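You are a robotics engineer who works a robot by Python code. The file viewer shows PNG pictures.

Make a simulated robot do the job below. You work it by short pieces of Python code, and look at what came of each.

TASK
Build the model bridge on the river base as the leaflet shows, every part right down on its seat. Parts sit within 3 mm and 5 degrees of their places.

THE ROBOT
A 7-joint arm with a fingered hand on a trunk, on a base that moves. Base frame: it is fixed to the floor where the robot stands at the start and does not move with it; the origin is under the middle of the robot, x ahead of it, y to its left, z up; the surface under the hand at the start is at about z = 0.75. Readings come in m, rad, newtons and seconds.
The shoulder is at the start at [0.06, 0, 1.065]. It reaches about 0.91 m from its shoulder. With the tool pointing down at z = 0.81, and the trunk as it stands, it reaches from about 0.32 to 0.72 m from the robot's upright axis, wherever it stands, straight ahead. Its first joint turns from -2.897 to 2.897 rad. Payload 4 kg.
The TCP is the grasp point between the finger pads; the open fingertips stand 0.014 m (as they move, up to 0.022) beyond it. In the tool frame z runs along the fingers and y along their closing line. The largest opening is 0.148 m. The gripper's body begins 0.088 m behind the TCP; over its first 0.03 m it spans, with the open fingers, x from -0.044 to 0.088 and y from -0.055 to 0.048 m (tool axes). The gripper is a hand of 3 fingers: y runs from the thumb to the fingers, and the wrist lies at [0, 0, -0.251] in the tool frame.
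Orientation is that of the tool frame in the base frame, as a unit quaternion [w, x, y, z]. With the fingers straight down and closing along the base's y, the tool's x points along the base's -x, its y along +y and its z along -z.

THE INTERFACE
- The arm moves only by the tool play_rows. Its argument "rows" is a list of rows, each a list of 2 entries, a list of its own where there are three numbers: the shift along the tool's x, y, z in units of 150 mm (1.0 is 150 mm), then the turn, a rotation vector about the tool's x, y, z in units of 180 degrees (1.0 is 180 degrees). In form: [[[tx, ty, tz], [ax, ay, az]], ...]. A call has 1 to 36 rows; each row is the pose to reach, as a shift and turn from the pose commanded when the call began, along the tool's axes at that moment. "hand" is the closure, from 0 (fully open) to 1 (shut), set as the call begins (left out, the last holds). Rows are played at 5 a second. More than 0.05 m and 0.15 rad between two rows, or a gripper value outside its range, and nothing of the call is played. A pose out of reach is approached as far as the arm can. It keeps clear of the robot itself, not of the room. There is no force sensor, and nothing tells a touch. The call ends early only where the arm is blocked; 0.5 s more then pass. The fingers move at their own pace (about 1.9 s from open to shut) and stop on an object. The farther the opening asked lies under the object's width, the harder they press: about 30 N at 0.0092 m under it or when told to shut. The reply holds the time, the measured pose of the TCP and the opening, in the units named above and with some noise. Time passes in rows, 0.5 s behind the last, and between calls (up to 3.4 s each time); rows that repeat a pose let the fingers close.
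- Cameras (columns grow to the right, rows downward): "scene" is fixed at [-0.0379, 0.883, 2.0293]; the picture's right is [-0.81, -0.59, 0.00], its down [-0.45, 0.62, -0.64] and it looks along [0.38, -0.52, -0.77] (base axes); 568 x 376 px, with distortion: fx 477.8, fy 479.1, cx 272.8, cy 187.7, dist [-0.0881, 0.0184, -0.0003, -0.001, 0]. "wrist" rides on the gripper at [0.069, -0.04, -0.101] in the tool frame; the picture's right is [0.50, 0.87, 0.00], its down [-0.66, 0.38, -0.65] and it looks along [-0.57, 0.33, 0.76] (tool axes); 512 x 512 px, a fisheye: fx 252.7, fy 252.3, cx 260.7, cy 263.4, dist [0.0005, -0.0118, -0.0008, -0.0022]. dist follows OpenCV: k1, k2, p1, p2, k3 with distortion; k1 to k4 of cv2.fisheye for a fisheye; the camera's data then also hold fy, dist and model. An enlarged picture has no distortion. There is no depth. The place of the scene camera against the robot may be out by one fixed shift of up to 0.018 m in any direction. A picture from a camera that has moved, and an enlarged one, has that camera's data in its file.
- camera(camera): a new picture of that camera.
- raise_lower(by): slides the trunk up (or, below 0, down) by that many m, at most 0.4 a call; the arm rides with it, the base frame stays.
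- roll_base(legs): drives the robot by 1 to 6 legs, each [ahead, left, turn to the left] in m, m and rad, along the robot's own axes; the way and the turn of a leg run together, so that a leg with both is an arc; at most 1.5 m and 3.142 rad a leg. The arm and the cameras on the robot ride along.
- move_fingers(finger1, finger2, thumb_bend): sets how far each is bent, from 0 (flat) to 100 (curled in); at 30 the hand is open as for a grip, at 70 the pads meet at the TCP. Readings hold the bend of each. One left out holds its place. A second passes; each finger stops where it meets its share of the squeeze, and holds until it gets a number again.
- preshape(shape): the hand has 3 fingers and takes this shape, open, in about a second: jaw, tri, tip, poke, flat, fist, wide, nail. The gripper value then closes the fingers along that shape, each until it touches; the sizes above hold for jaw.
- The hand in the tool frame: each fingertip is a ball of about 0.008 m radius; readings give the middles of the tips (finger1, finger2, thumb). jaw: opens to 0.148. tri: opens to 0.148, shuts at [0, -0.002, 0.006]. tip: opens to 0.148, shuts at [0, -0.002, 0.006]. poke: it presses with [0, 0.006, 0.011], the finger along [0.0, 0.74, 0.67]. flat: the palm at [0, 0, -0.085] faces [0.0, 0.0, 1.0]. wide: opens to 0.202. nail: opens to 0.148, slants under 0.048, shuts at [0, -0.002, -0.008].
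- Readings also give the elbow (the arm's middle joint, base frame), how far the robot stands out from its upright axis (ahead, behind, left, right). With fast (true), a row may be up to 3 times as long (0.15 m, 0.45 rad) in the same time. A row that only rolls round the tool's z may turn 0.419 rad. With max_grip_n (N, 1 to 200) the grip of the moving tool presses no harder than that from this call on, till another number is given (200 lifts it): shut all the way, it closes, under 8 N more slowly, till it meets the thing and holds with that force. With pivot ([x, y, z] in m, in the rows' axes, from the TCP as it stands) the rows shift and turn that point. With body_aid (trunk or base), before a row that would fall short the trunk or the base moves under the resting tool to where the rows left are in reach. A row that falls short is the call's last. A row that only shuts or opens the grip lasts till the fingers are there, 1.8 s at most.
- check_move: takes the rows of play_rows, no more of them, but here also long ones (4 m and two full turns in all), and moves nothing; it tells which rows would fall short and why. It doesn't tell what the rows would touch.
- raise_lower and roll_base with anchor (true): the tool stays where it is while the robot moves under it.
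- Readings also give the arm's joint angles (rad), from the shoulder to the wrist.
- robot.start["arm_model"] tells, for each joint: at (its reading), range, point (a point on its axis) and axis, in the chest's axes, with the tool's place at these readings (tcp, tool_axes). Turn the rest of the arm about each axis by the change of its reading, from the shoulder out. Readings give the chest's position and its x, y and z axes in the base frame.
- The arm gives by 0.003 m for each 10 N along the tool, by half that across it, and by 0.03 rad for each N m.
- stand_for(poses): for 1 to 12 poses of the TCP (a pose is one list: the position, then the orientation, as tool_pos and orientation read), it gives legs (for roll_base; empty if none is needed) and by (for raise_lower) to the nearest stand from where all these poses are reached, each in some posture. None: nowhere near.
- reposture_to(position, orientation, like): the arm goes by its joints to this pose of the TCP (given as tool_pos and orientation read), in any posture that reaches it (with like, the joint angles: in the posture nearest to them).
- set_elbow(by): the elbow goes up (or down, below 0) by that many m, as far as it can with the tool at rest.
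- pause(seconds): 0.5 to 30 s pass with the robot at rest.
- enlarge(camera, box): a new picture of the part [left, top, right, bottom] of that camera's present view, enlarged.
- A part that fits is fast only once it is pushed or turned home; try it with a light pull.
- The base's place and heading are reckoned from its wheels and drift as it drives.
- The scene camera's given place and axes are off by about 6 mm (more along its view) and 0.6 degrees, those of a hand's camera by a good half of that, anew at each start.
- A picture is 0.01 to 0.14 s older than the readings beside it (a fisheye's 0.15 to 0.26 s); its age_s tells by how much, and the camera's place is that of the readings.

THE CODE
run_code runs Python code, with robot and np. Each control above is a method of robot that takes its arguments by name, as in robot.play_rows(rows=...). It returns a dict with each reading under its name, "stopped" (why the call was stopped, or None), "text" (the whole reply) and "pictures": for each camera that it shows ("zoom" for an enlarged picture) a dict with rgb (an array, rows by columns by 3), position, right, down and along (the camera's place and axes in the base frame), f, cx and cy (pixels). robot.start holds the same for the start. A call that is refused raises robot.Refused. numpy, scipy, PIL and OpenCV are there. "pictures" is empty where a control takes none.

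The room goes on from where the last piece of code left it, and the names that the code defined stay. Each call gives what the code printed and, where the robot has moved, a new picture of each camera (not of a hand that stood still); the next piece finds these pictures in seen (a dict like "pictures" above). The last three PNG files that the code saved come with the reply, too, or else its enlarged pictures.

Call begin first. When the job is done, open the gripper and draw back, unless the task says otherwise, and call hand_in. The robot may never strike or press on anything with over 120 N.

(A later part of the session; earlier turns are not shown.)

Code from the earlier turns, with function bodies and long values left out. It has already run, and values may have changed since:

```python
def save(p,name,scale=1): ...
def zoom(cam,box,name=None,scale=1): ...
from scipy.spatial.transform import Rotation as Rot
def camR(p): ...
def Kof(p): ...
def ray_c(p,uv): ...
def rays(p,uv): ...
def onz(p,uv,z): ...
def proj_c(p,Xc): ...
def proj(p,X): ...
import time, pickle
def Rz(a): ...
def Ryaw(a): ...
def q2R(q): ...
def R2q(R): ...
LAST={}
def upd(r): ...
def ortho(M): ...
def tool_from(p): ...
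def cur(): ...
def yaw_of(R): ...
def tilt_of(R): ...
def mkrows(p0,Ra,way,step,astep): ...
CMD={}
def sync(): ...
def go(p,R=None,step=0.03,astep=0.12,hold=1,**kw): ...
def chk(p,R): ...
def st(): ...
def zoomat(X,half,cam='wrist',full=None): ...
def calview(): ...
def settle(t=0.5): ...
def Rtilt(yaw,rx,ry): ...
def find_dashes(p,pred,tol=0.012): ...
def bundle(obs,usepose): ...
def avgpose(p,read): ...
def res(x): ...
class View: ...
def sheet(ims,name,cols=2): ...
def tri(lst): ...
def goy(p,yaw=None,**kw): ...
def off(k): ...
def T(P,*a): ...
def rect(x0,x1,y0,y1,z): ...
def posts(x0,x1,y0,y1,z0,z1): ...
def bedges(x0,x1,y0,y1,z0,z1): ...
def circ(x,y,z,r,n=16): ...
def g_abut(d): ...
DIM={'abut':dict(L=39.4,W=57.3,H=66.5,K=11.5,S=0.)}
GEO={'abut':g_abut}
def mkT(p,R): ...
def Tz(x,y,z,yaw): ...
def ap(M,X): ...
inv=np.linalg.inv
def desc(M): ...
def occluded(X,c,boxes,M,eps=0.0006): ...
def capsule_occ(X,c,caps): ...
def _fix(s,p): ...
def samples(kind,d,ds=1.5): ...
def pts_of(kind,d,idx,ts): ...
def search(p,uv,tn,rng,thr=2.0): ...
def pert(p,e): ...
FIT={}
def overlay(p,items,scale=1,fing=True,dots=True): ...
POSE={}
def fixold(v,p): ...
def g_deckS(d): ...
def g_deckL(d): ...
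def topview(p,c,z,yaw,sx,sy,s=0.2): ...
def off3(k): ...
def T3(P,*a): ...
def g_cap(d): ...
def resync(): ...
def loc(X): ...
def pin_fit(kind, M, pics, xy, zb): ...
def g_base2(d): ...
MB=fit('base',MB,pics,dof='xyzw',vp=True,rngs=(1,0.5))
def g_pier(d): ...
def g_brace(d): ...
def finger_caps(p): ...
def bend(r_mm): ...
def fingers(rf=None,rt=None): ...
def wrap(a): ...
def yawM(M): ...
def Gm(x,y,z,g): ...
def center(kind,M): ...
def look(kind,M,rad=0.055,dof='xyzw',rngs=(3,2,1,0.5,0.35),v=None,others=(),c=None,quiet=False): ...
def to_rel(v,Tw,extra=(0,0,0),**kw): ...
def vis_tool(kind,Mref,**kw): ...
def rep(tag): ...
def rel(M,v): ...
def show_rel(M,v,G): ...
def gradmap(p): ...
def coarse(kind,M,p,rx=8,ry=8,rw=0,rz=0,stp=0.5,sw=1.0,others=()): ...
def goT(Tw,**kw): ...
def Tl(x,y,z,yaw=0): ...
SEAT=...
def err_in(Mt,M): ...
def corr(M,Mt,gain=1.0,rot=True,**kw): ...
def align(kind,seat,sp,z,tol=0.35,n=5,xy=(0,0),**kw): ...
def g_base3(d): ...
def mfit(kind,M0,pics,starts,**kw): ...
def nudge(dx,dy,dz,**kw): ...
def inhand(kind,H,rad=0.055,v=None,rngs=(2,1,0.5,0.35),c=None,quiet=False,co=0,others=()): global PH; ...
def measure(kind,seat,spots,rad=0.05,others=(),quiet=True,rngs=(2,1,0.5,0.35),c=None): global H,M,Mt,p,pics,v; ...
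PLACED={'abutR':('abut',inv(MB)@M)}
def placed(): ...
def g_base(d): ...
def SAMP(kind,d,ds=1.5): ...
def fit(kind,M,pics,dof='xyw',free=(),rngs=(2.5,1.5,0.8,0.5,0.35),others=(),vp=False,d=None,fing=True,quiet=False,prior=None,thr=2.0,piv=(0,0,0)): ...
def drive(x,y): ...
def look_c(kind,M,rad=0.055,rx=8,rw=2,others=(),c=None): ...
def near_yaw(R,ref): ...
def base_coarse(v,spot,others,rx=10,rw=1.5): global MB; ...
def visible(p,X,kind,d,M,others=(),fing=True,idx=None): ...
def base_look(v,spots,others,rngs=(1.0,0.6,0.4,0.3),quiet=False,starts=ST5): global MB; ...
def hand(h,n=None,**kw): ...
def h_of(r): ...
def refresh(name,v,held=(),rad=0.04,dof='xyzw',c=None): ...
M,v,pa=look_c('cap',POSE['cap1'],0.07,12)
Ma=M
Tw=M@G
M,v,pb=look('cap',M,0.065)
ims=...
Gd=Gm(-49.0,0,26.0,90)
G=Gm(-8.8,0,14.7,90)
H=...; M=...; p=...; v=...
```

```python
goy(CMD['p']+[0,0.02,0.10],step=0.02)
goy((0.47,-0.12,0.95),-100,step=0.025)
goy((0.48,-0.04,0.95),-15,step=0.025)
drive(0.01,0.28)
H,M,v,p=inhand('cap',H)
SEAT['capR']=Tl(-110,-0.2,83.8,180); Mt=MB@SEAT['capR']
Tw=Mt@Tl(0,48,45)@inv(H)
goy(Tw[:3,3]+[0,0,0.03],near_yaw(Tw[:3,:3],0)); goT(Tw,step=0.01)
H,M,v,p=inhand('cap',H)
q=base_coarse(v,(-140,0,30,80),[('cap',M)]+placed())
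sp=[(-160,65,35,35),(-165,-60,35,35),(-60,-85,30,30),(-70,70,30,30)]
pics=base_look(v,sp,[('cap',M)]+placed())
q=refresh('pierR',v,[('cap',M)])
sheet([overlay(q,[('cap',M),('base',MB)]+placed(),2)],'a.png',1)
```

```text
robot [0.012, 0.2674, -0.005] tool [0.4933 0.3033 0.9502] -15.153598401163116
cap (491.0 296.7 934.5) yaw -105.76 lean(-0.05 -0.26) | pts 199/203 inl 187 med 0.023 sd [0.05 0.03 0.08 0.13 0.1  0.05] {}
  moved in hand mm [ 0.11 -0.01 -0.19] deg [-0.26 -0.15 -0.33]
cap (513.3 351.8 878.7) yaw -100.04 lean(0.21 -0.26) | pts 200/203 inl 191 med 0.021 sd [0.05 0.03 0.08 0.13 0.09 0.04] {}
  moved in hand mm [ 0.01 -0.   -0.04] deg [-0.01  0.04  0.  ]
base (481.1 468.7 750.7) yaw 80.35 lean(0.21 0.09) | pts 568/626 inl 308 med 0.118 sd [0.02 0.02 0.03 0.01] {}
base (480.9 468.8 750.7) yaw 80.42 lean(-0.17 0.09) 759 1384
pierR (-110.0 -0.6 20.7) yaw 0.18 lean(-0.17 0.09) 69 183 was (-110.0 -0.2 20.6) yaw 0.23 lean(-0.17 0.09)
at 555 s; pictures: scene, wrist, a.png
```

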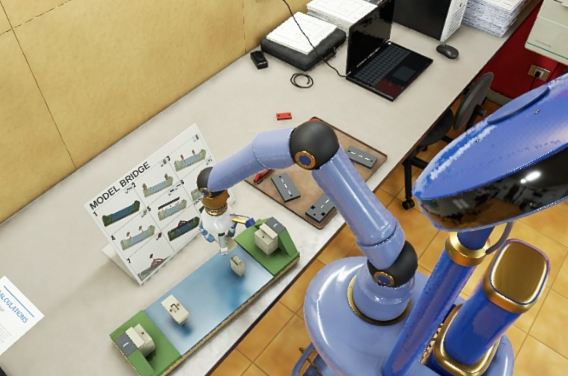

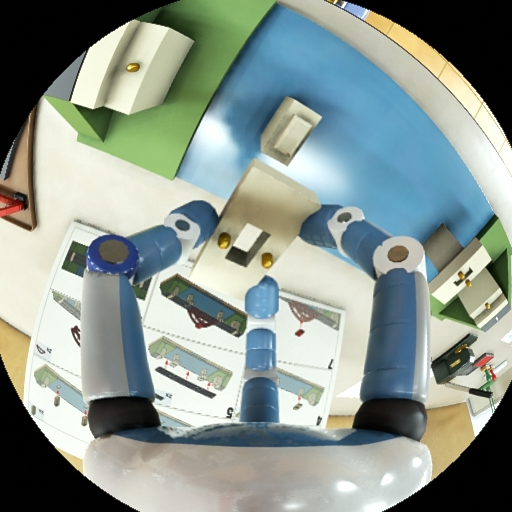

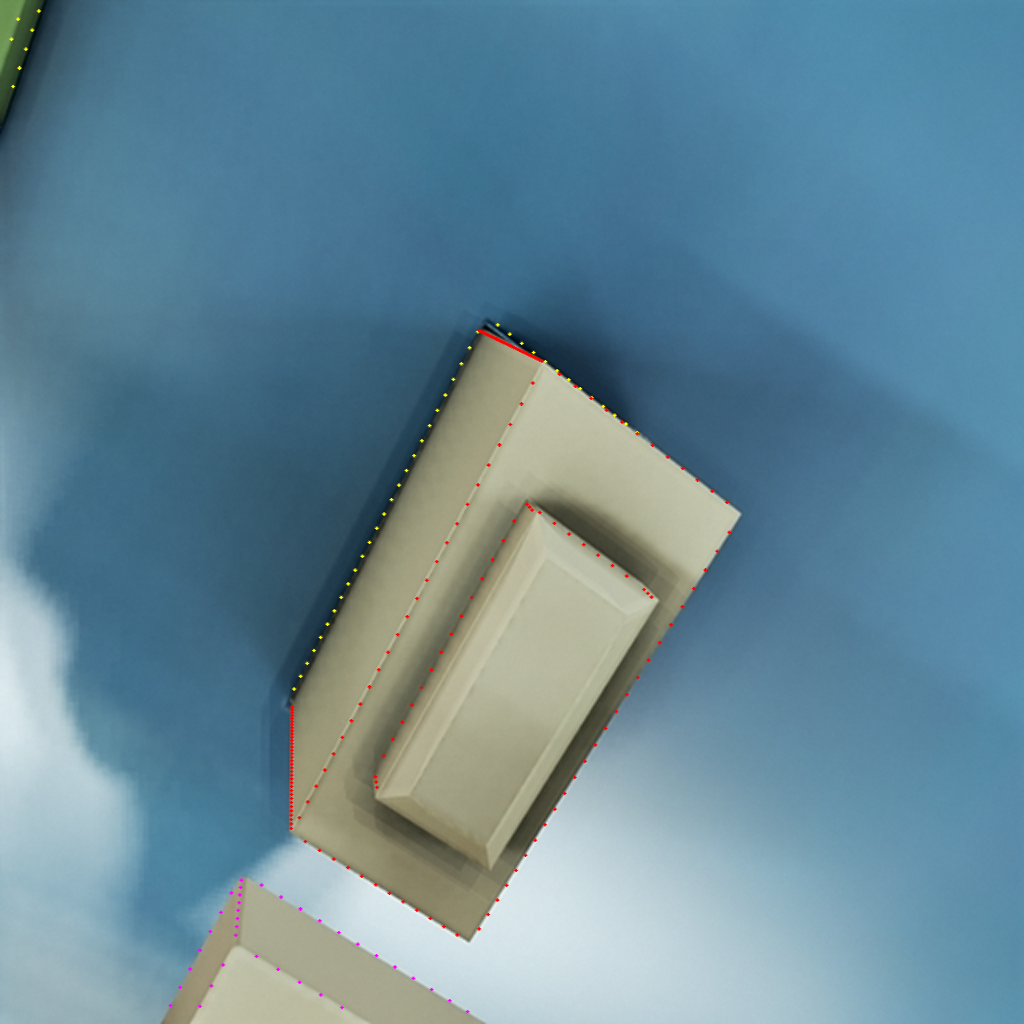

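```python
SEAT['capR']=Tl(-110,-0.4,84.0,180); Mt=MB@SEAT['capR']; kw=dict(rad=0.055,others=placed())
corr(M,Mt@Tl(0,0,26),step=0.01); e,r=measure('cap','capR',sp,**kw)
corr(M,Mt@Tl(0,0,17),step=0.003); e,r=measure('cap','capR',sp,**kw)
nudge(-e[0]*0.7,-e[1]*0.7,12.5-e[2],step=0.0015); e,r=measure('cap','capR',sp,**kw)
if max(abs(e[:2]))<1.3:
    nudge(-e[0]*0.6,-e[1]*0.6,-5,step=0.0015); e,r=measure('cap','capR',sp,**kw)
    if e[2]<8.5:
        nudge(0,0,-4,step=0.0015); e,r=measure('cap','capR',sp,**kw)
        if e[2]<4.5:
            nudge(0,0,-e[2]-0.8,step=0.0015); e,r=measure('cap','capR',sp,**kw)
sheet([overlay(p,[('cap',M),('base',MB)]+placed(),1),zoom('scene',[205,230,275,290])],'a.png',2)
```

```text
err mm [ 1.63 -1.56 26.46] deg [ 0.   -0.06  0.05] | slip [ 0.01 -0.01  0.05] [-0.02 -0.    0.01] | fits (194, 203) (733, 1452) | base [481.1 468.5 750.1] 80.43 | lag [-0.3 -0.3 -1.2]
err mm [-0.53  1.71 17.66] deg [ 0.07 -0.15  0.07] | slip [ 0.03 -0.03  0.01] [-0.01 -0.12  0.01] | fits (182, 203) (735, 1447) | base [481.2 468.5 750.6] 80.43 | lag [ 1.7 -0.1  0.1]
err mm [-0.05 -0.42 12.66] deg [ 0.06 -0.03  0.05] | slip [-0.04  0.01 -0.01] [ 0.01  0.13 -0.02] | fits (194, 203) (738, 1371) | base [480.5 468.  750.2] 80.46 | lag [ 0.1 -0.4 -0.1]
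err mm [-0.47 -0.09  7.71] deg [0.08 0.08 0.01] | slip [-0.02  0.01 -0.04] [ 0.01  0.11 -0.03] | fits (191, 203) (722, 1386) | base [480.1 468.6 750.5] 80.44 | lag [-0.2  0.5  0.2]
err mm [ 0.69 -0.02  4.45] deg [ 0.02 -0.08  0.02] | slip [ 0.04 -0.02  0.03] [-0.03 -0.15  0.02] | fits (196, 203) (695, 1337) | base [480.5 467.9 750.6] 80.54 | lag [ 0.5 -1.3  1.2]
err mm [ 0.44 -0.07  0.21] deg [ 0.39  0.15 -0.01] | slip [-0.01 -0.07  1.36] [ 0.35  0.24 -0.03] | fits (201, 206) (684, 1306) | base [480.7 468.3 750.7] 80.54 | lag [ 0.7 -0.7  0.9]
at 565 s; pictures: scene, wrist, a.png
```

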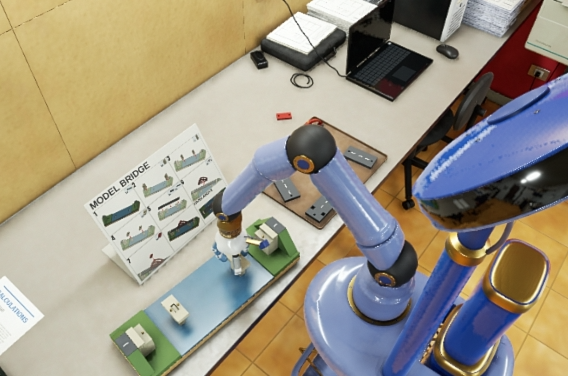

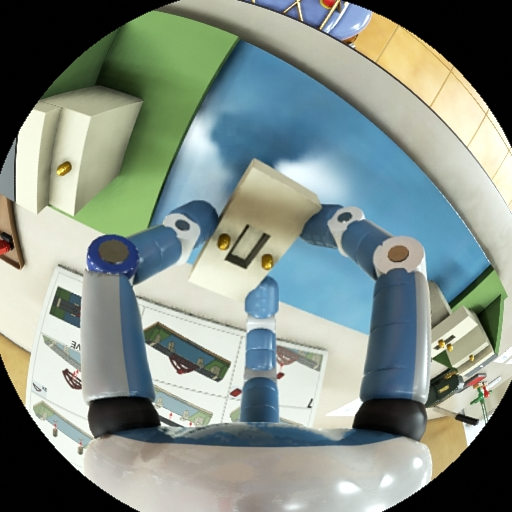

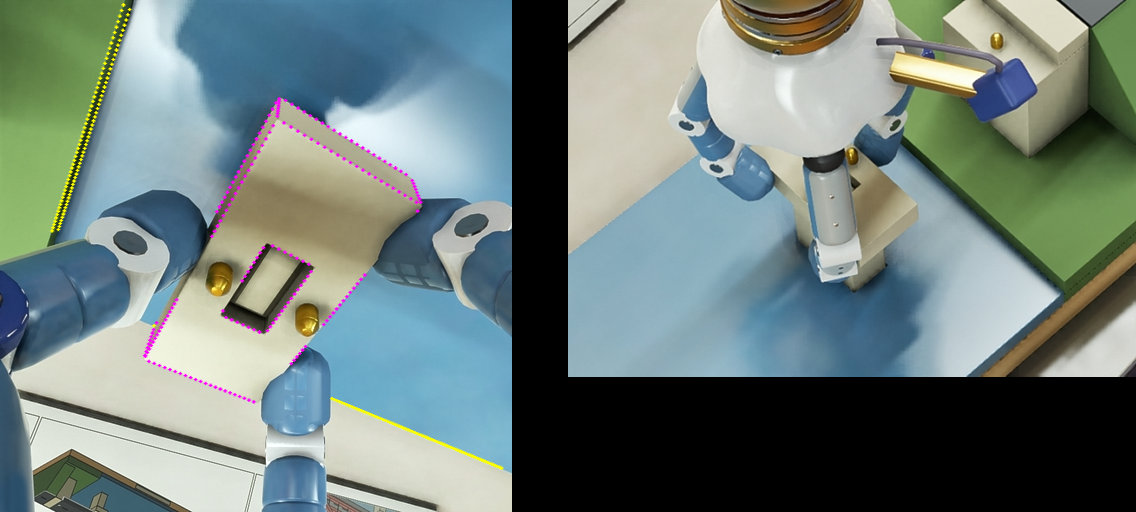

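```python
nudge(0,0,0.7); hand(h_of(44)); nudge(0,0,3)
H=inv(mkT(*cur()))@Mt
e,r=measure('cap','capR',sp,rngs=(3,2,1,0.5,0.35),**kw)
PLACED['capR']=('cap',inv(MB)@M)
nudge(0,0,25,step=0.008); nudge(0,0,50,step=0.02)
hand(0.0,max_grip_n=30)
SV=[]
spots=[(-225,0,90,45),(-110,0,90,50),(110,0,90,50),(225,0,90,45),(-175,70,35,35),(-175,-70,35,35),(175,70,35,35),(175,-70,35,35),(0,85,30,40),(0,-85,30,40),(-262,0,110,35),(262,0,110,35)]
def okspot(v,X,rad):
    d=X-v.full['position']; L=np.linalg.norm(d); a=np.degrees(np.arccos(d@v.full['along']/L)); uv=proj(v.full,X)[0]
    return a+1.3*np.degrees(rad/L)<62 and uv[1]<360 and L<0.36
for lx,ly,z,y in [(-120,0,0.93,-35),(-170,20,0.93,-90),(0,0,0.97,-40),(110,10,0.93,-45),(170,0,0.93,15),(20,-20,0.95,-100)]:
    X=ap(MB,np.array([lx,ly,0])/1000); goy((X[0],X[1],z),y); goy(CMD['p']); settle(); v=View(); SV.append(v)
    for s in spots:
        X=ap(MB,np.array(s[:3])/1000)
        if okspot(v,X,s[3]/1000): v.zoom(X,rad=s[3]/1000)
    print(len(v.z))
sheet([overlay(v.full,[('base',MB)]+placed()) for v in SV],'a.png',3)
```

```text
tips [[37.5, 20.9, 4.3], [-37.8, 22.0, 6.2], [0.2, -44.1, 5.8]] w 0.0716
err mm [ 0.55 -0.12  0.32] deg [ 0.34  0.2  -0.01] | slip [ 0.47 -1.32  0.18] [ 0.32  0.37 -0.17] | fits (259, 266) (643, 1238) | base [480.1 467.7 750.5] 80.44 | lag [-1.3 -0.8  0.1]
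tips [[71.1, 41.0, 5.5], [-71.5, 40.8, 6.0], [0.1, -81.8, 5.6]] w 0.1479
8
6
10
8
5
5
at 594 s; pictures: scene, wrist, a.png
```

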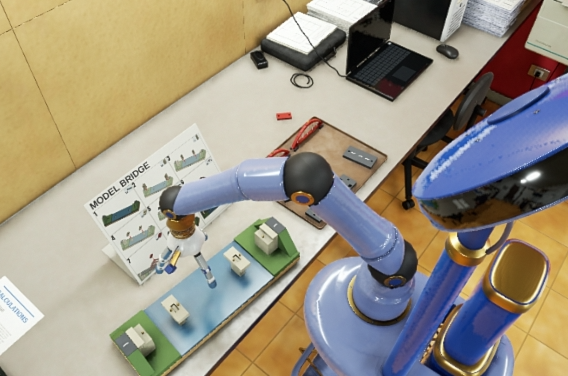

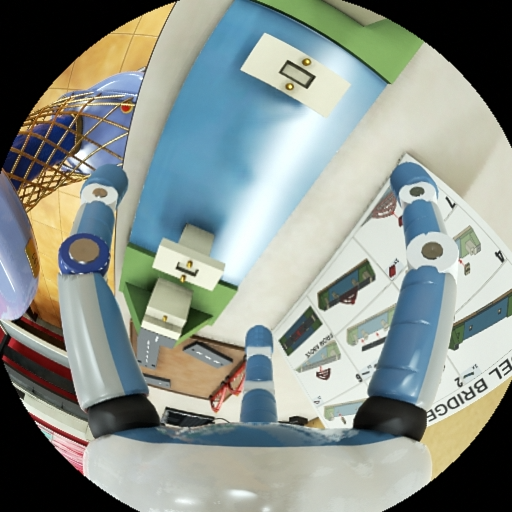

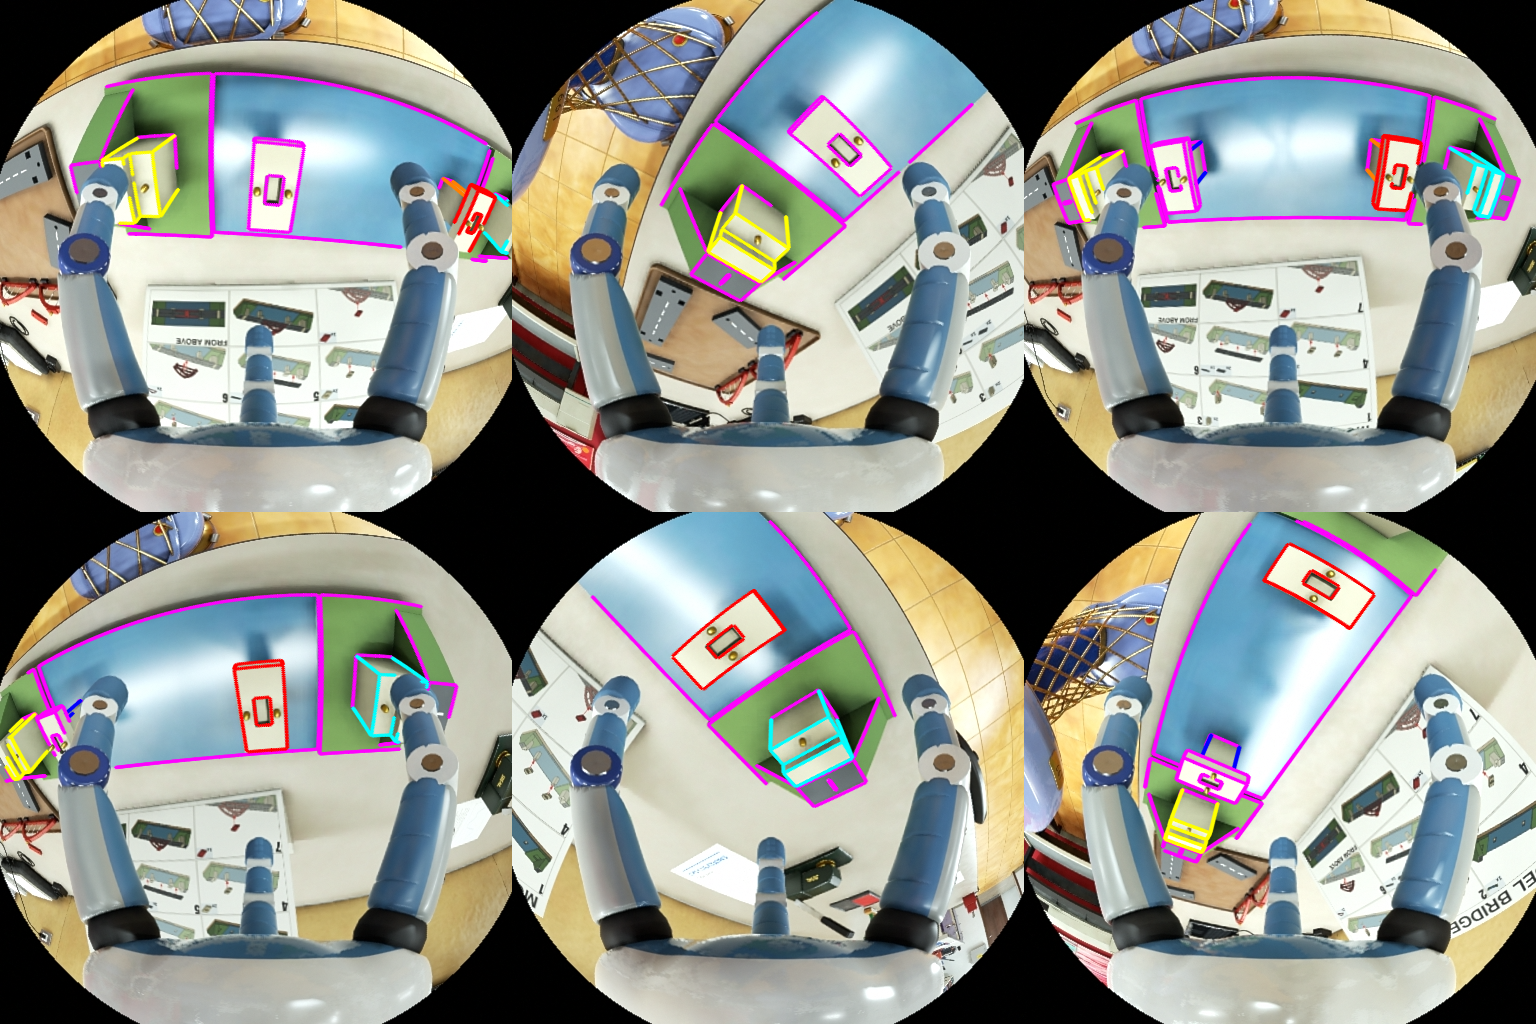

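```python
ASM={'abutR':('abut',0),'abutL':('abut',180),'pierR':('pier',0),'pierL':('pier',0),'capR':('cap',180),'capL':('cap',180)}
def Lof(n,d=None):
    d=DIM['asm'] if d is None else d
    return Tl(d[n+'x'],d[n+'y'],d[n+'z'],ASM[n][1]+d[n+'w'])
def g_asm(d):
    E,B,C=g_base(d); E=[np.array(e,float) for e in E]; B=list(B)
    # socket rims next to seated parts are unreliable: drop them
    keep=[i for i,e in enumerate(E) if not(i in C or (abs(e[0][2]-d['HB'])<1e-6 and abs(e[1][2]-d['HB'])<1e-6 and abs(e[0][1])<31 and abs(e[1][1])<31))]
    E=[E[i] for i in keep]
    B.append((-d['EX'],d['EX'],-d['W']/2,d['W']/2,0,d['HR']))
    for n,(k,fl) in ASM.items():
        e,b=GEO[k](DIM[k])[:2]; L=Lof(n,d); L[:3,3]*=1000
        E+=list(np.array(e,float)@L[:3,:3].T+L[:3,3])
        for q in b:
            q=np.array(q,float).reshape(3,2); cs=np.array([[x,y,z] for x in q[0] for y in q[1] for z in q[2]])
            m=np.abs(np.radians(d[n+'w']))*np.abs(cs[:,:2]).max(0)[::-1]+0.02
            cs=cs@Rz(fl).T+L[:3,3]; lo,hi=cs.min(0),cs.max(0)
            B.append((lo[0]+m[0],hi[0]-m[0],lo[1]+m[1],hi[1]-m[1],lo[2],hi[2]))
    return E,B,{}
GEO['asm']=g_asm; DIM['asm']=dict(DIM['base'])
def setL(n,L):
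    DIM['asm'].update({n+'x':L[0,3]*1000,n+'y':L[1,3]*1000,n+'z':L[2,3]*1000,n+'w':wrap(yawM(L)-ASM[n][1])})
for n in ASM: setL(n,PLACED[n][1])
allp=[q for v in SV for q in v.z]
MB=Tz(*MB[:3,3],yawM(MB))
t0=time.time()
fr=tuple(n+a for n in('abutR','abutL','capR','capL') for a in 'xyzw')+('W','EX','BX','RX','RW','FW','HT','HB')
MB=fit('asm',MB,allp,dof='xyzw',vp=True,rngs=(1.5,1.0)); print(time.time()-t0)
MB=fit('asm',MB,allp,dof='xyzw',vp=True,free=fr,rngs=(1.5,0.8,0.5,0.3)); dA=FIT['d']; PS=FIT['ps']; print(time.time()-t0)
```

```text
asm (481.0 467.3 751.0) yaw 80.46 lean(0.00 0.00) | pts 13405/13682 inl 6936 med 0.143 sd [0.17 0.17 0.16 0.02] {}
6.297542095184326
asm (480.4 467.6 752.4) yaw 80.43 lean(0.00 0.00) | pts 13171/13621 inl 9814 med 0.064 sd [0.17 0.17 0.17 0.02] {'abutRx': -223.69, 'abutRy': -0.65, 'abutRz': 29.77, 'abutRw': 0.22, 'abutLx': 224.41, 'abutLy': -0.57, 'abutLz': 29.54, 'abutLw': -0.05, 'capRx': -109.45, 'capRy': -0.64, 'capRz': 83.07, 'capRw': 0.02, 'capLx': 109.76, 'capLy': -0.43, 'capLz': 83.16, 'capLw': -0.06, 'W': 176.94, 'EX': 277.75, 'BX': 169.04, 'RX': 245.04, 'RW': 57.35, 'FW': 158.71, 'HT': 108.79, 'HB': 40.3}
34.5401029586792
at 594 s; pictures: none, as the robot has not moved
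```

```python
DIM['asm']=dict(dA)
for s in 'RL':
    DIM['asm'].update({'pier'+s+'x':dA['cap'+s+'x'],'pier'+s+'y':dA['cap'+s+'y'],'pier'+s+'z':dA['cap'+s+'z']-63,'pier'+s+'w':0.})
ZB=0.7522
SEAT['deckSR']=Tl(-166.45,-0.62,96.9); SEAT['deckSL']=Tl(166.95,-0.5,96.8); SEAT['deckL']=Tl(0.15,-0.53,97.1)
def base_look(v,spots,others,rngs=(1.0,0.6,0.4,0.3),quiet=False):
    global MB
    pics=[v.zoom(ap(MB,np.array(s[:3])/1000),rad=s[3]/1000) for s in spots]
    M0=Tz(*MB[:3,3],yawM(MB)); pv=np.array(spots[0][:3])/1000; M0[:3,3]+=ap(MB,pv)-ap(M0,pv); M0[2,3]=ZB
    M0=fit('asm',M0,[v.full],dof='xyzw',rngs=(3,2,1),others=others,piv=spots[0][:3],quiet=True)
    MB=mfit('asm',M0,pics+[v.full],[(0,0,0),(0.6,0.6,0),(-0.6,-0.6,0)],dof='xyzuvw',prior=[10,10,10,0.15,0.15,10],rngs=rngs,others=others,piv=spots[0][:3])
    if not quiet: print('asm',desc(MB),FIT['inl'],FIT['nvis'])
    return pics
def base_coarse(v,others,rx=10):
    global MB
    M0=Tz(MB[0,3],MB[1,3],ZB,yawM(MB))
    M0=coarse('asm',M0,v.full,rx,rx,0,stp=1.0,others=others); MB=fit('asm',M0,[v.full],dof='xyzw',rngs=(4,2.5,1.5),others=others)
def measure(kind,seat,spots,rad=0.05,rngs=(2,1,0.5,0.35),c=None):
    global H,M,v,p,pics,Mt
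    H0=H
    H,M,v,p=inhand(kind,H,rad=rad,quiet=True,rngs=rngs,c=c,others=[('asm',MB)]); f1=(FIT['inl'],FIT['nvis'])
    pics=base_look(v,spots,[(kind,M)],quiet=True); f2=(FIT['inl'],FIT['nvis'])
    Mt=MB@SEAT[seat]; e,r=err_in(Mt,M); D=inv(H0)@H
    print('err mm',e.round(2),'deg',r.round(2),'| slip',(D[:3,3]*1000).round(2),np.degrees(Rot.from_matrix(D[:3,:3]).as_rotvec()).round(2),'| fits',f1,f2,'| base',(MB[:3,3]*1000).round(1),'%.2f'%yawM(MB),'| lag',((v.p-CMD['p'])*1000).round(1))
    return e,r
goy((0.48,0.25,0.98),-35)
drive(0.0,-0.05)
goy((0.47,-0.08,0.95),-30); goy(CMD['p']); settle(); v=View()
qL=v.zoom((0.39,-0.055,0.765),rad=0.085); qS=v.zoom((0.545,0,0.765),rad=0.09)
M=coarse('deckS',POSE['deckS1'],qS,10,10,1); POSE['deckS1']=fit('deckS',M,[qS],dof='xyzw')
M=coarse('deckL',POSE['deckL'],qL,10,10,1); POSE['deckL']=fit('deckL',M,[qL],dof='xyzw')
S=POSE['deckS1']; L=POSE['deckL']
sheet([topview(qS,S[:3,3],S[2,3]+0.012,yawM(S),100,70,0.25)],'a.png',1)
sheet([topview(qL,L[:3,3],L[2,3]+0.012,yawM(L),130,70,0.25)],'b.png',1)
```

```text
robot [0.0002, -0.0457, 0.004] tool [ 0.4729 -0.0622  0.9819] -34.78356157577508
deckS (544.6 6.4 753.9) yaw -29.55 lean(0.00 0.00) | pts 444/446 inl 376 med 0.053 sd [0.04 0.03 0.08 0.02] {}
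deckL (392.8 -48.5 754.2) yaw 86.47 lean(0.00 0.00) | pts 596/596 inl 412 med 0.082 sd [0.01 0.02 0.05 0.01] {}
at 601 s; pictures: scene, wrist, a.png, b.png
```

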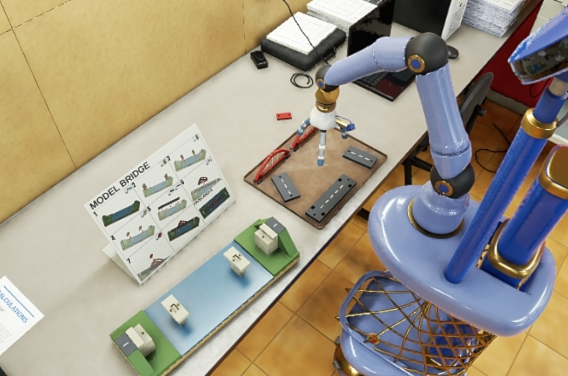

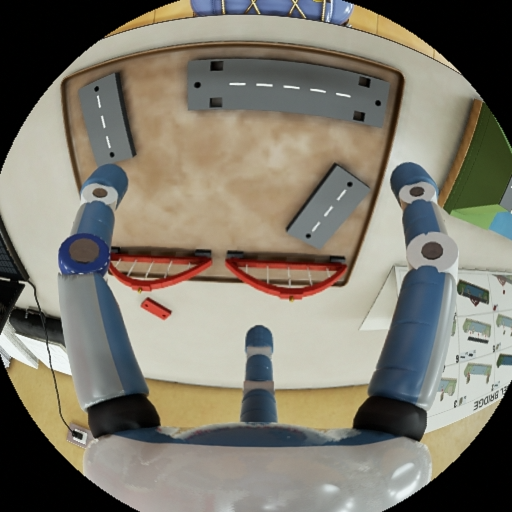

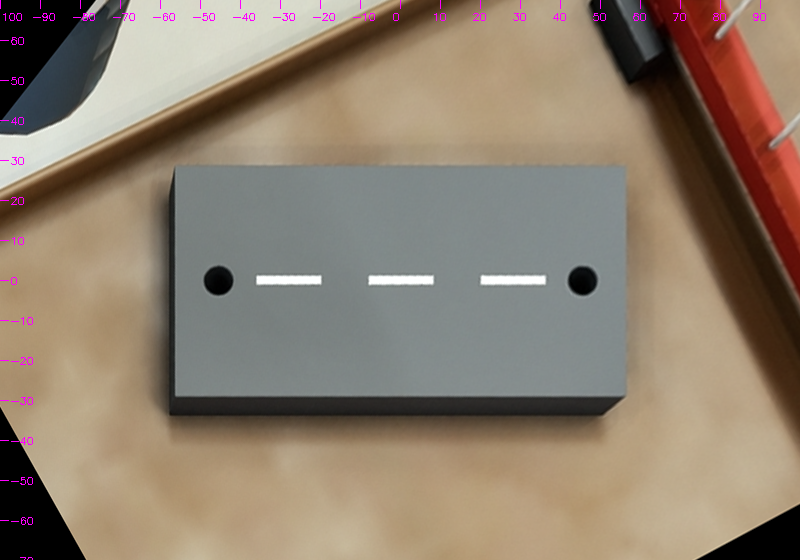

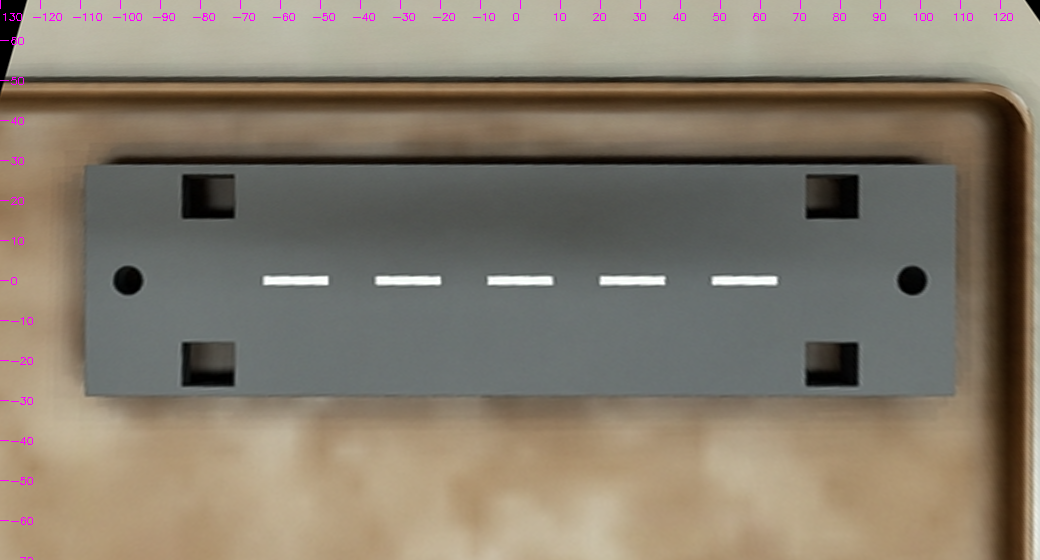

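```python
hand(h_of(56),max_grip_n=10)
G=Gm(0,-12.4,14.5,180); Tw=POSE['deckS1']@G
goy(Tw[:3,3]+[0,0,0.12],near_yaw(Tw[:3,:3],-200)); goy(CMD['p']+[0,0,-0.06],step=0.012)
M,v,p=look('deckS',POSE['deckS1'],0.07); show_rel(M,v,G); st()
for dz in (0.018,0.004,0):
    to_rel(v,M@G,(0,0,dz),step=0.005)
    M,v,p=look('deckS',M,0.07,quiet=True); show_rel(M,v,G)
print((ap(inv(M)@mkT(v.p,v.R),np.array(LAST['fingertips']))*1000).round(1).tolist())
sheet([overlay(p,[('deckS',M)],1),zoom('scene',[255,145,325,215])],'a.png',2)
```

```text
tips [[48.4, 27.1, 5.9], [-48.1, 27.5, 6.1], [-0.1, -54.5, 5.9]] w 0.0953
deckS (544.5 6.3 753.5) yaw -29.61 lean(0.00 0.00) | pts 358/365 inl 277 med 0.044 sd [0.02 0.01 0.05 0.02] {}
tool in part frame [  0.7  -11.93  74.94] want [  0.  -12.4  14.5] rot err [ 0.02 -0.12 -0.1 ]
tool [ 0.5385 -0.0043  0.8289] yaw 150.26 tilt 0.12 err mm [-0.03  0.06  0.5 ] rot [-0.05 -0.11 -0.19] read [0.5399, -0.0044, 0.828] q [-0.522, 0.86, -0.6, 1.74, 0.672, 0.756, 1.669] w 0.0953 [45.0, 44.0, 44.0]
step mm [ -0.84  -0.06 -42.44] dyaw 0.10
tool in part frame [  0.63 -11.99  32.2 ] want [  0.  -12.4  14.5] rot err [-0.02 -0.07 -0.09]
step mm [ -0.75  -0.04 -13.7 ] dyaw 0.09
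tool in part frame [ -0.69 -12.9   20.37] want [  0.  -12.4  14.5] rot err [ 0.   -0.13  0.39]
step mm [ 0.84  0.09 -5.87] dyaw -0.39
tool in part frame [  0.99 -12.16  15.39] want [  0.  -12.4  14.5] rot err [-0.19 -0.03 -0.1 ]
[[49.3, -39.4, 9.6], [-47.2, -39.6, 9.4], [1.0, 42.3, 9.3]]
at 618 s; pictures: scene, wrist, a.png
```

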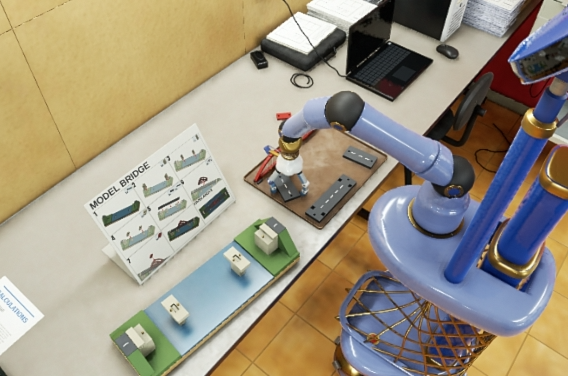

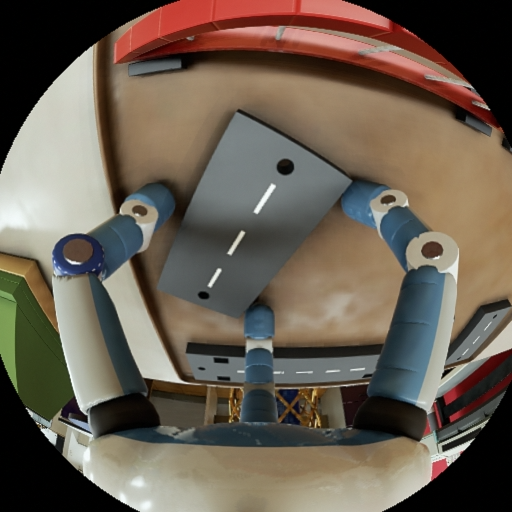

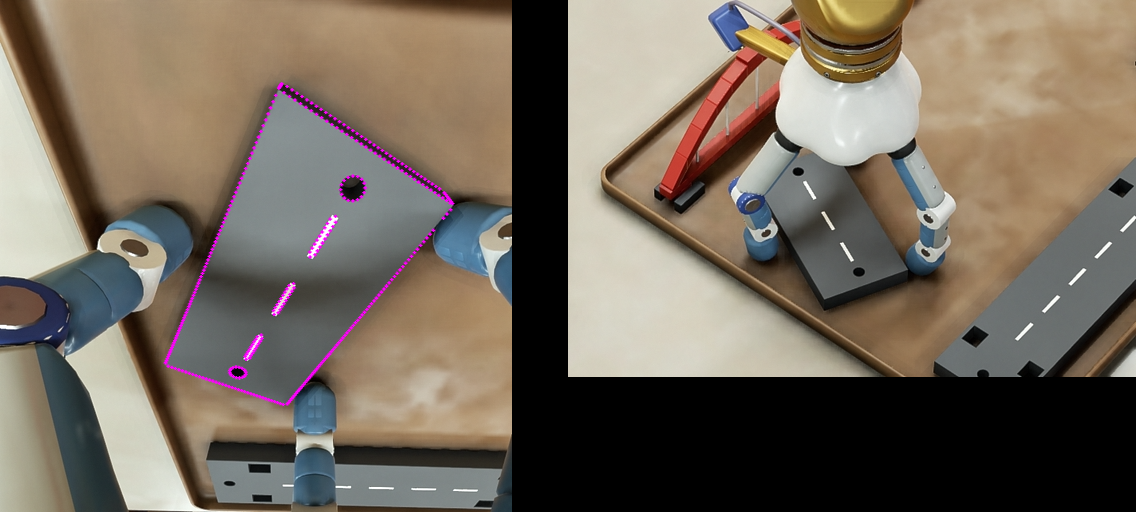

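```python
def tipsp(): return (ap(inv(H),np.array(LAST['fingertips']))*1000).round(1).tolist()
def watch(kind,n,rad,t=2,c=None):
    global H,M,v,p
    for i in range(n):
        settle(t)
        H,M,v,p=inhand(kind,H,rad=rad,rngs=(3,2,1,0.5,0.35),quiet=True,c=c); Tq=inv(H)
        print('z %.1f'%(M[2,3]*1000),'tool in part',(Tq[:3,3]*1000).round(2),np.degrees(Rot.from_matrix(Tq[:3,:3]@G[:3,:3].T).as_rotvec()).round(2),tipsp(),FIT['inl'],FIT['nvis'])
to_rel(v,M@G,step=0.002)
M,v,p=look('deckS',M,0.07,quiet=True); show_rel(M,v,G)
hand(h_of(48)); hand(h_of(45.3))
H=inv(mkT(v.p,v.R))@M
watch('deckS',3,0.07)
goy(CMD['p']+[0,0,0.012],step=0.004)
watch('deckS',3,0.07)
sheet([overlay(p,[('deckS',M)],1),zoom('scene',[255,145,325,215])],'a.png',2)
```

```text
step mm [-0.98  0.28 -0.89] dyaw 0.10
tool in part frame [ -0.11 -12.5   14.99] want [  0.  -12.4  14.5] rot err [-0.24 -0.03  0.  ]
tips [[38.1, 24.0, 4.9], [-38.4, 24.5, 5.3], [0.6, -48.3, 6.2]] w 0.0769
tips [[36.6, 23.5, 5.4], [-36.2, 22.0, 5.1], [-0.6, -46.7, 5.9]] w 0.075
z 753.6 tool in part [  0.03 -12.31  15.03] [-0.4  -0.19  0.39] [[36.8, -35.6, 9.9], [-36.0, -34.6, 10.0], [-0.9, 34.3, 8.8]] 281 322
z 753.6 tool in part [  0.03 -12.32  15.04] [-0.44 -0.21  0.4 ] [[36.8, -35.6, 10.0], [-36.0, -34.6, 10.0], [-0.9, 34.3, 8.8]] 284 322
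z 753.6 tool in part [  0.03 -12.32  15.04] [-0.45 -0.21  0.4 ] [[36.8, -35.6, 10.0], [-36.0, -34.6, 10.0], [-0.9, 34.3, 8.8]] 285 322
z 762.2 tool in part [  0.03 -12.39  15.27] [-0.88 -0.15  0.44] [[37.2, -35.0, 10.2], [-37.0, -34.9, 10.7], [-0.9, 34.2, 8.6]] 292 324
z 762.2 tool in part [  0.03 -12.4   15.27] [-0.82 -0.15  0.44] [[37.2, -35.0, 10.2], [-37.0, -34.8, 10.7], [-0.9, 34.2, 8.7]] 290 324
z 762.2 tool in part [  0.03 -12.39  15.27] [-0.86 -0.15  0.44] [[37.2, -35.0, 10.2], [-37.0, -34.8, 10.7], [-0.9, 34.2, 8.7]] 290 324
at 640 s; pictures: scene, wrist, a.png
```

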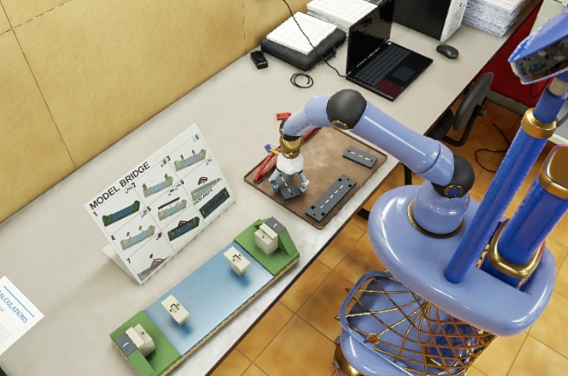

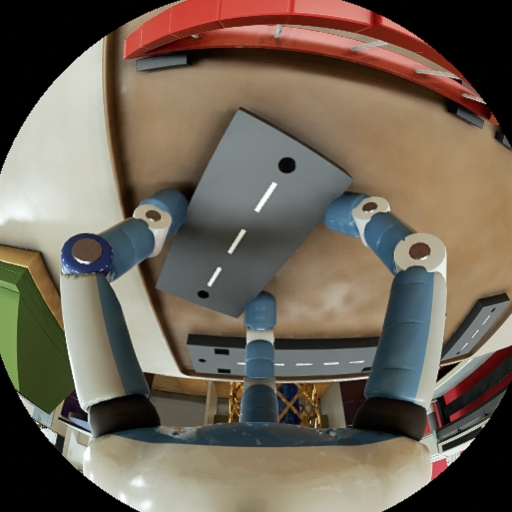

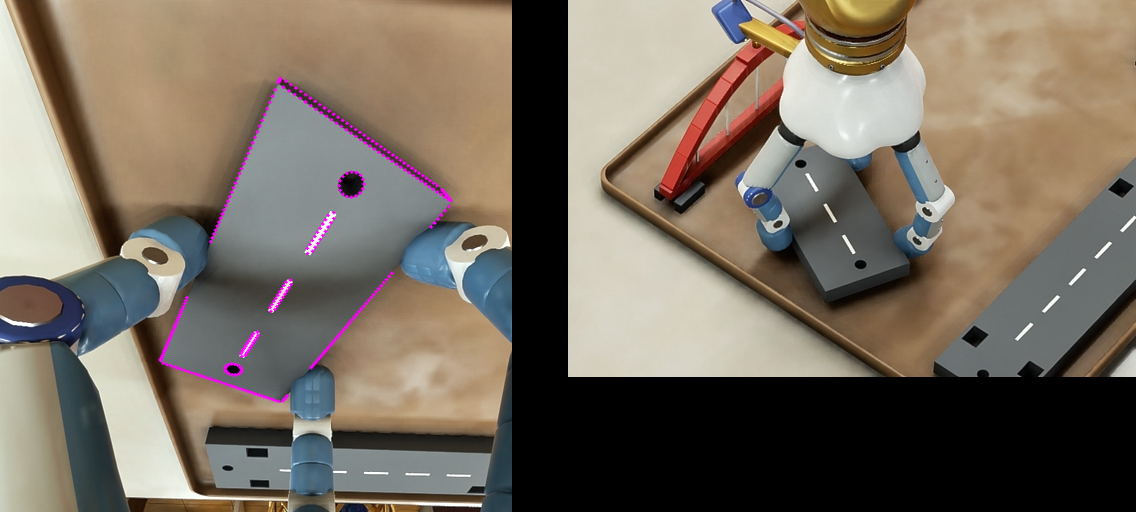

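```python
goy(CMD['p']+[0,0,0.10],step=0.015)
goy((0.48,0.02,0.95),-100,step=0.02)
watch('deckS',1,0.07,0.5)
drive(0.0,0.22)
Mt=MB@SEAT['deckSR']; Tw=Mt@Tl(3,0,45)@inv(H); print(yaw_of(Tw[:3,:3]))
goy(Tw[:3,3]+[0,0,0.03],near_yaw(Tw[:3,:3],-100)); goT(Tw,step=0.01)
H,M,v,p=inhand('deckS',H,rad=0.07)
base_coarse(v,[('deckS',M)])
sp=[(-100,0,95,45),(-230,0,105,45),(-165,75,35,35),(-165,-75,35,35)]
e,r=measure('deckS','deckSR',sp,rad=0.07)
sheet([overlay(q,[('deckS',M),('asm',MB)],1) for q in pics+[p,v.full]],'a.png',3)
```

```text
z 934.9 tool in part [  0.08 -12.44  15.53] [-1.11 -0.33  0.49] [[37.3, -35.0, 10.7], [-37.2, -34.8, 10.0], [-0.9, 34.1, 8.7]] 283 325
robot [0.0002, 0.2149, 0.003] tool [0.4813 0.2799 0.9504] -100.04399076411985
-99.07521823604097
deckS (453.9 305.5 895.7) yaw 80.31 lean(0.48 0.12) | pts 372/382 inl 314 med 0.051 sd [0.02 0.02 0.05 0.06 0.11 0.02] {}
  moved in hand mm [0.01 0.05 0.09] deg [ 0.34 -0.01  0.02]
asm (480.4 467.6 752.9) yaw 80.42 lean(0.00 0.00) | pts 445/461 inl 326 med 0.069 sd [0.09 0.07 0.15 0.04] {}
err mm [ 2.11  0.27 45.72] deg [ 0.23  0.09 -0.08] | slip [ 0.01  0.   -0.01] [-0.01 -0.01  0.01] | fits (321, 382) (580, 864) | base [480.4 467.4 752.8] 80.40 | lag [ 0.1 -0.8  1.3]
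at 653 s; pictures: scene, wrist, a.png
```

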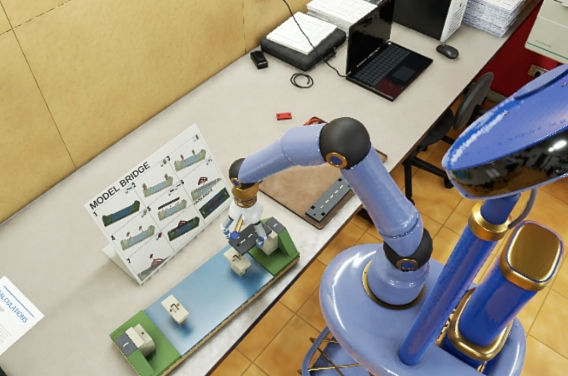

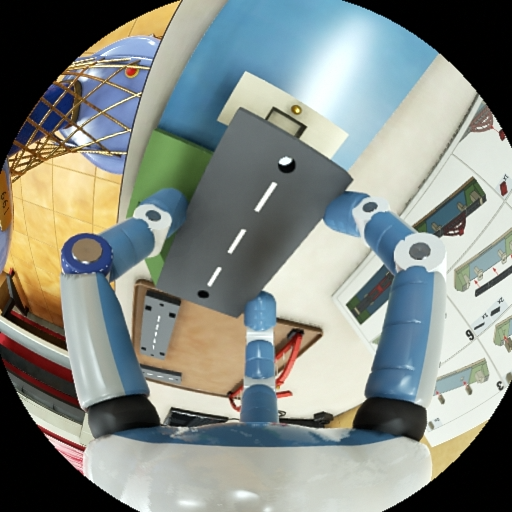

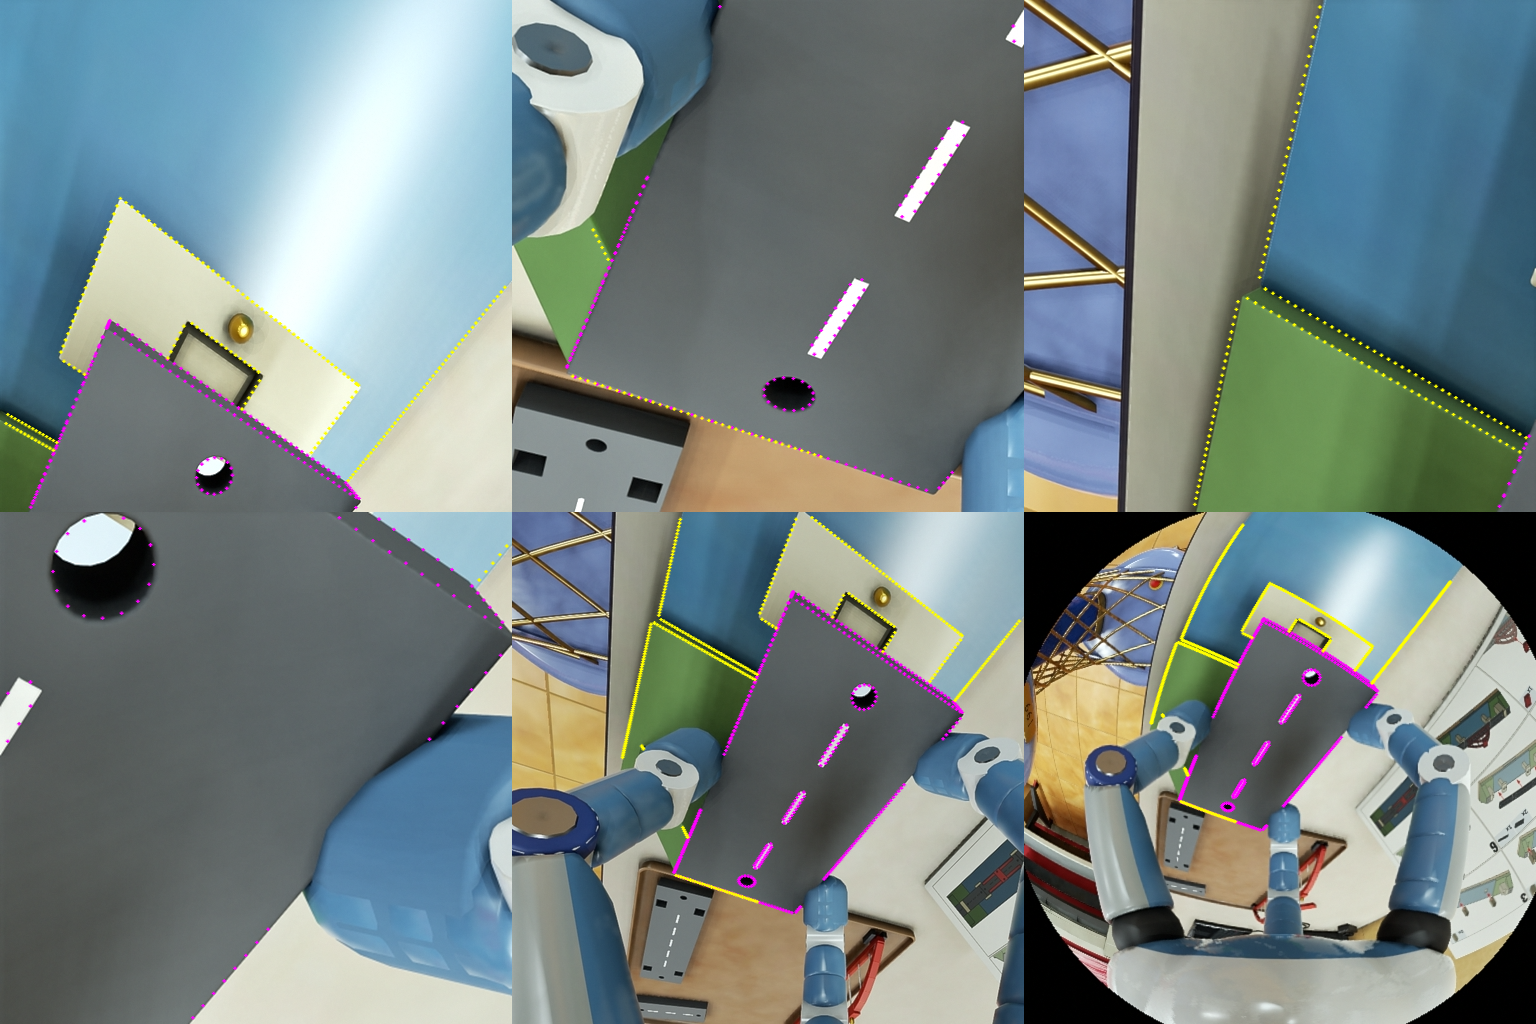

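```python
sp=[(-105,0,95,40),(-245,0,108,45),(-165,75,35,35),(-60,-80,30,35)]
kw=dict(rad=0.07)
corr(M,Mt@Tl(1.0,0,24),step=0.008); e,r=measure('deckS','deckSR',sp,**kw)
corr(M,Mt@Tl(0.8,0,16),step=0.003,gain=0.9); e,r=measure('deckS','deckSR',sp,**kw)
nudge(-(e[0]-0.6)*0.7,-e[1]*0.7,10.8-e[2],step=0.0015); e,r=measure('deckS','deckSR',sp,**kw)
sheet([overlay(q,[('deckS',M),('asm',MB)],1) for q in pics[:2]+[p]]+[zoom('scene',[215,205,295,285])],'a.png',2)
```

```text
err mm [ 1.82  0.04 23.24] deg [-0.37 -0.16 -0.03] | slip [ 0.01 -0.1  -0.14] [-0.41 -0.08  0.06] | fits (267, 324) (565, 1094) | base [480.5 467.9 752.6] 80.42 | lag [-0.1  0.2  0.1]
err mm [ 0.71  0.66 16.91] deg [-0.33  0.09  0.25] | slip [-0.01 -0.05 -0.07] [-0.13  0.    0.02] | fits (286, 323) (660, 1236) | base [480.1 468.2 752.6] 80.38 | lag [-1.3  0.2 -0. ]
err mm [ 0.15 -0.85 10.61] deg [-0.29  0.09  0.21] | slip [0.01 0.03 0.05] [ 0.01  0.04 -0.02] | fits (290, 324) (740, 1327) | base [479.8 468.1 753.2] 80.40 | lag [-0.6 -0.4  0.6]
at 658 s; pictures: scene, wrist, a.png
```

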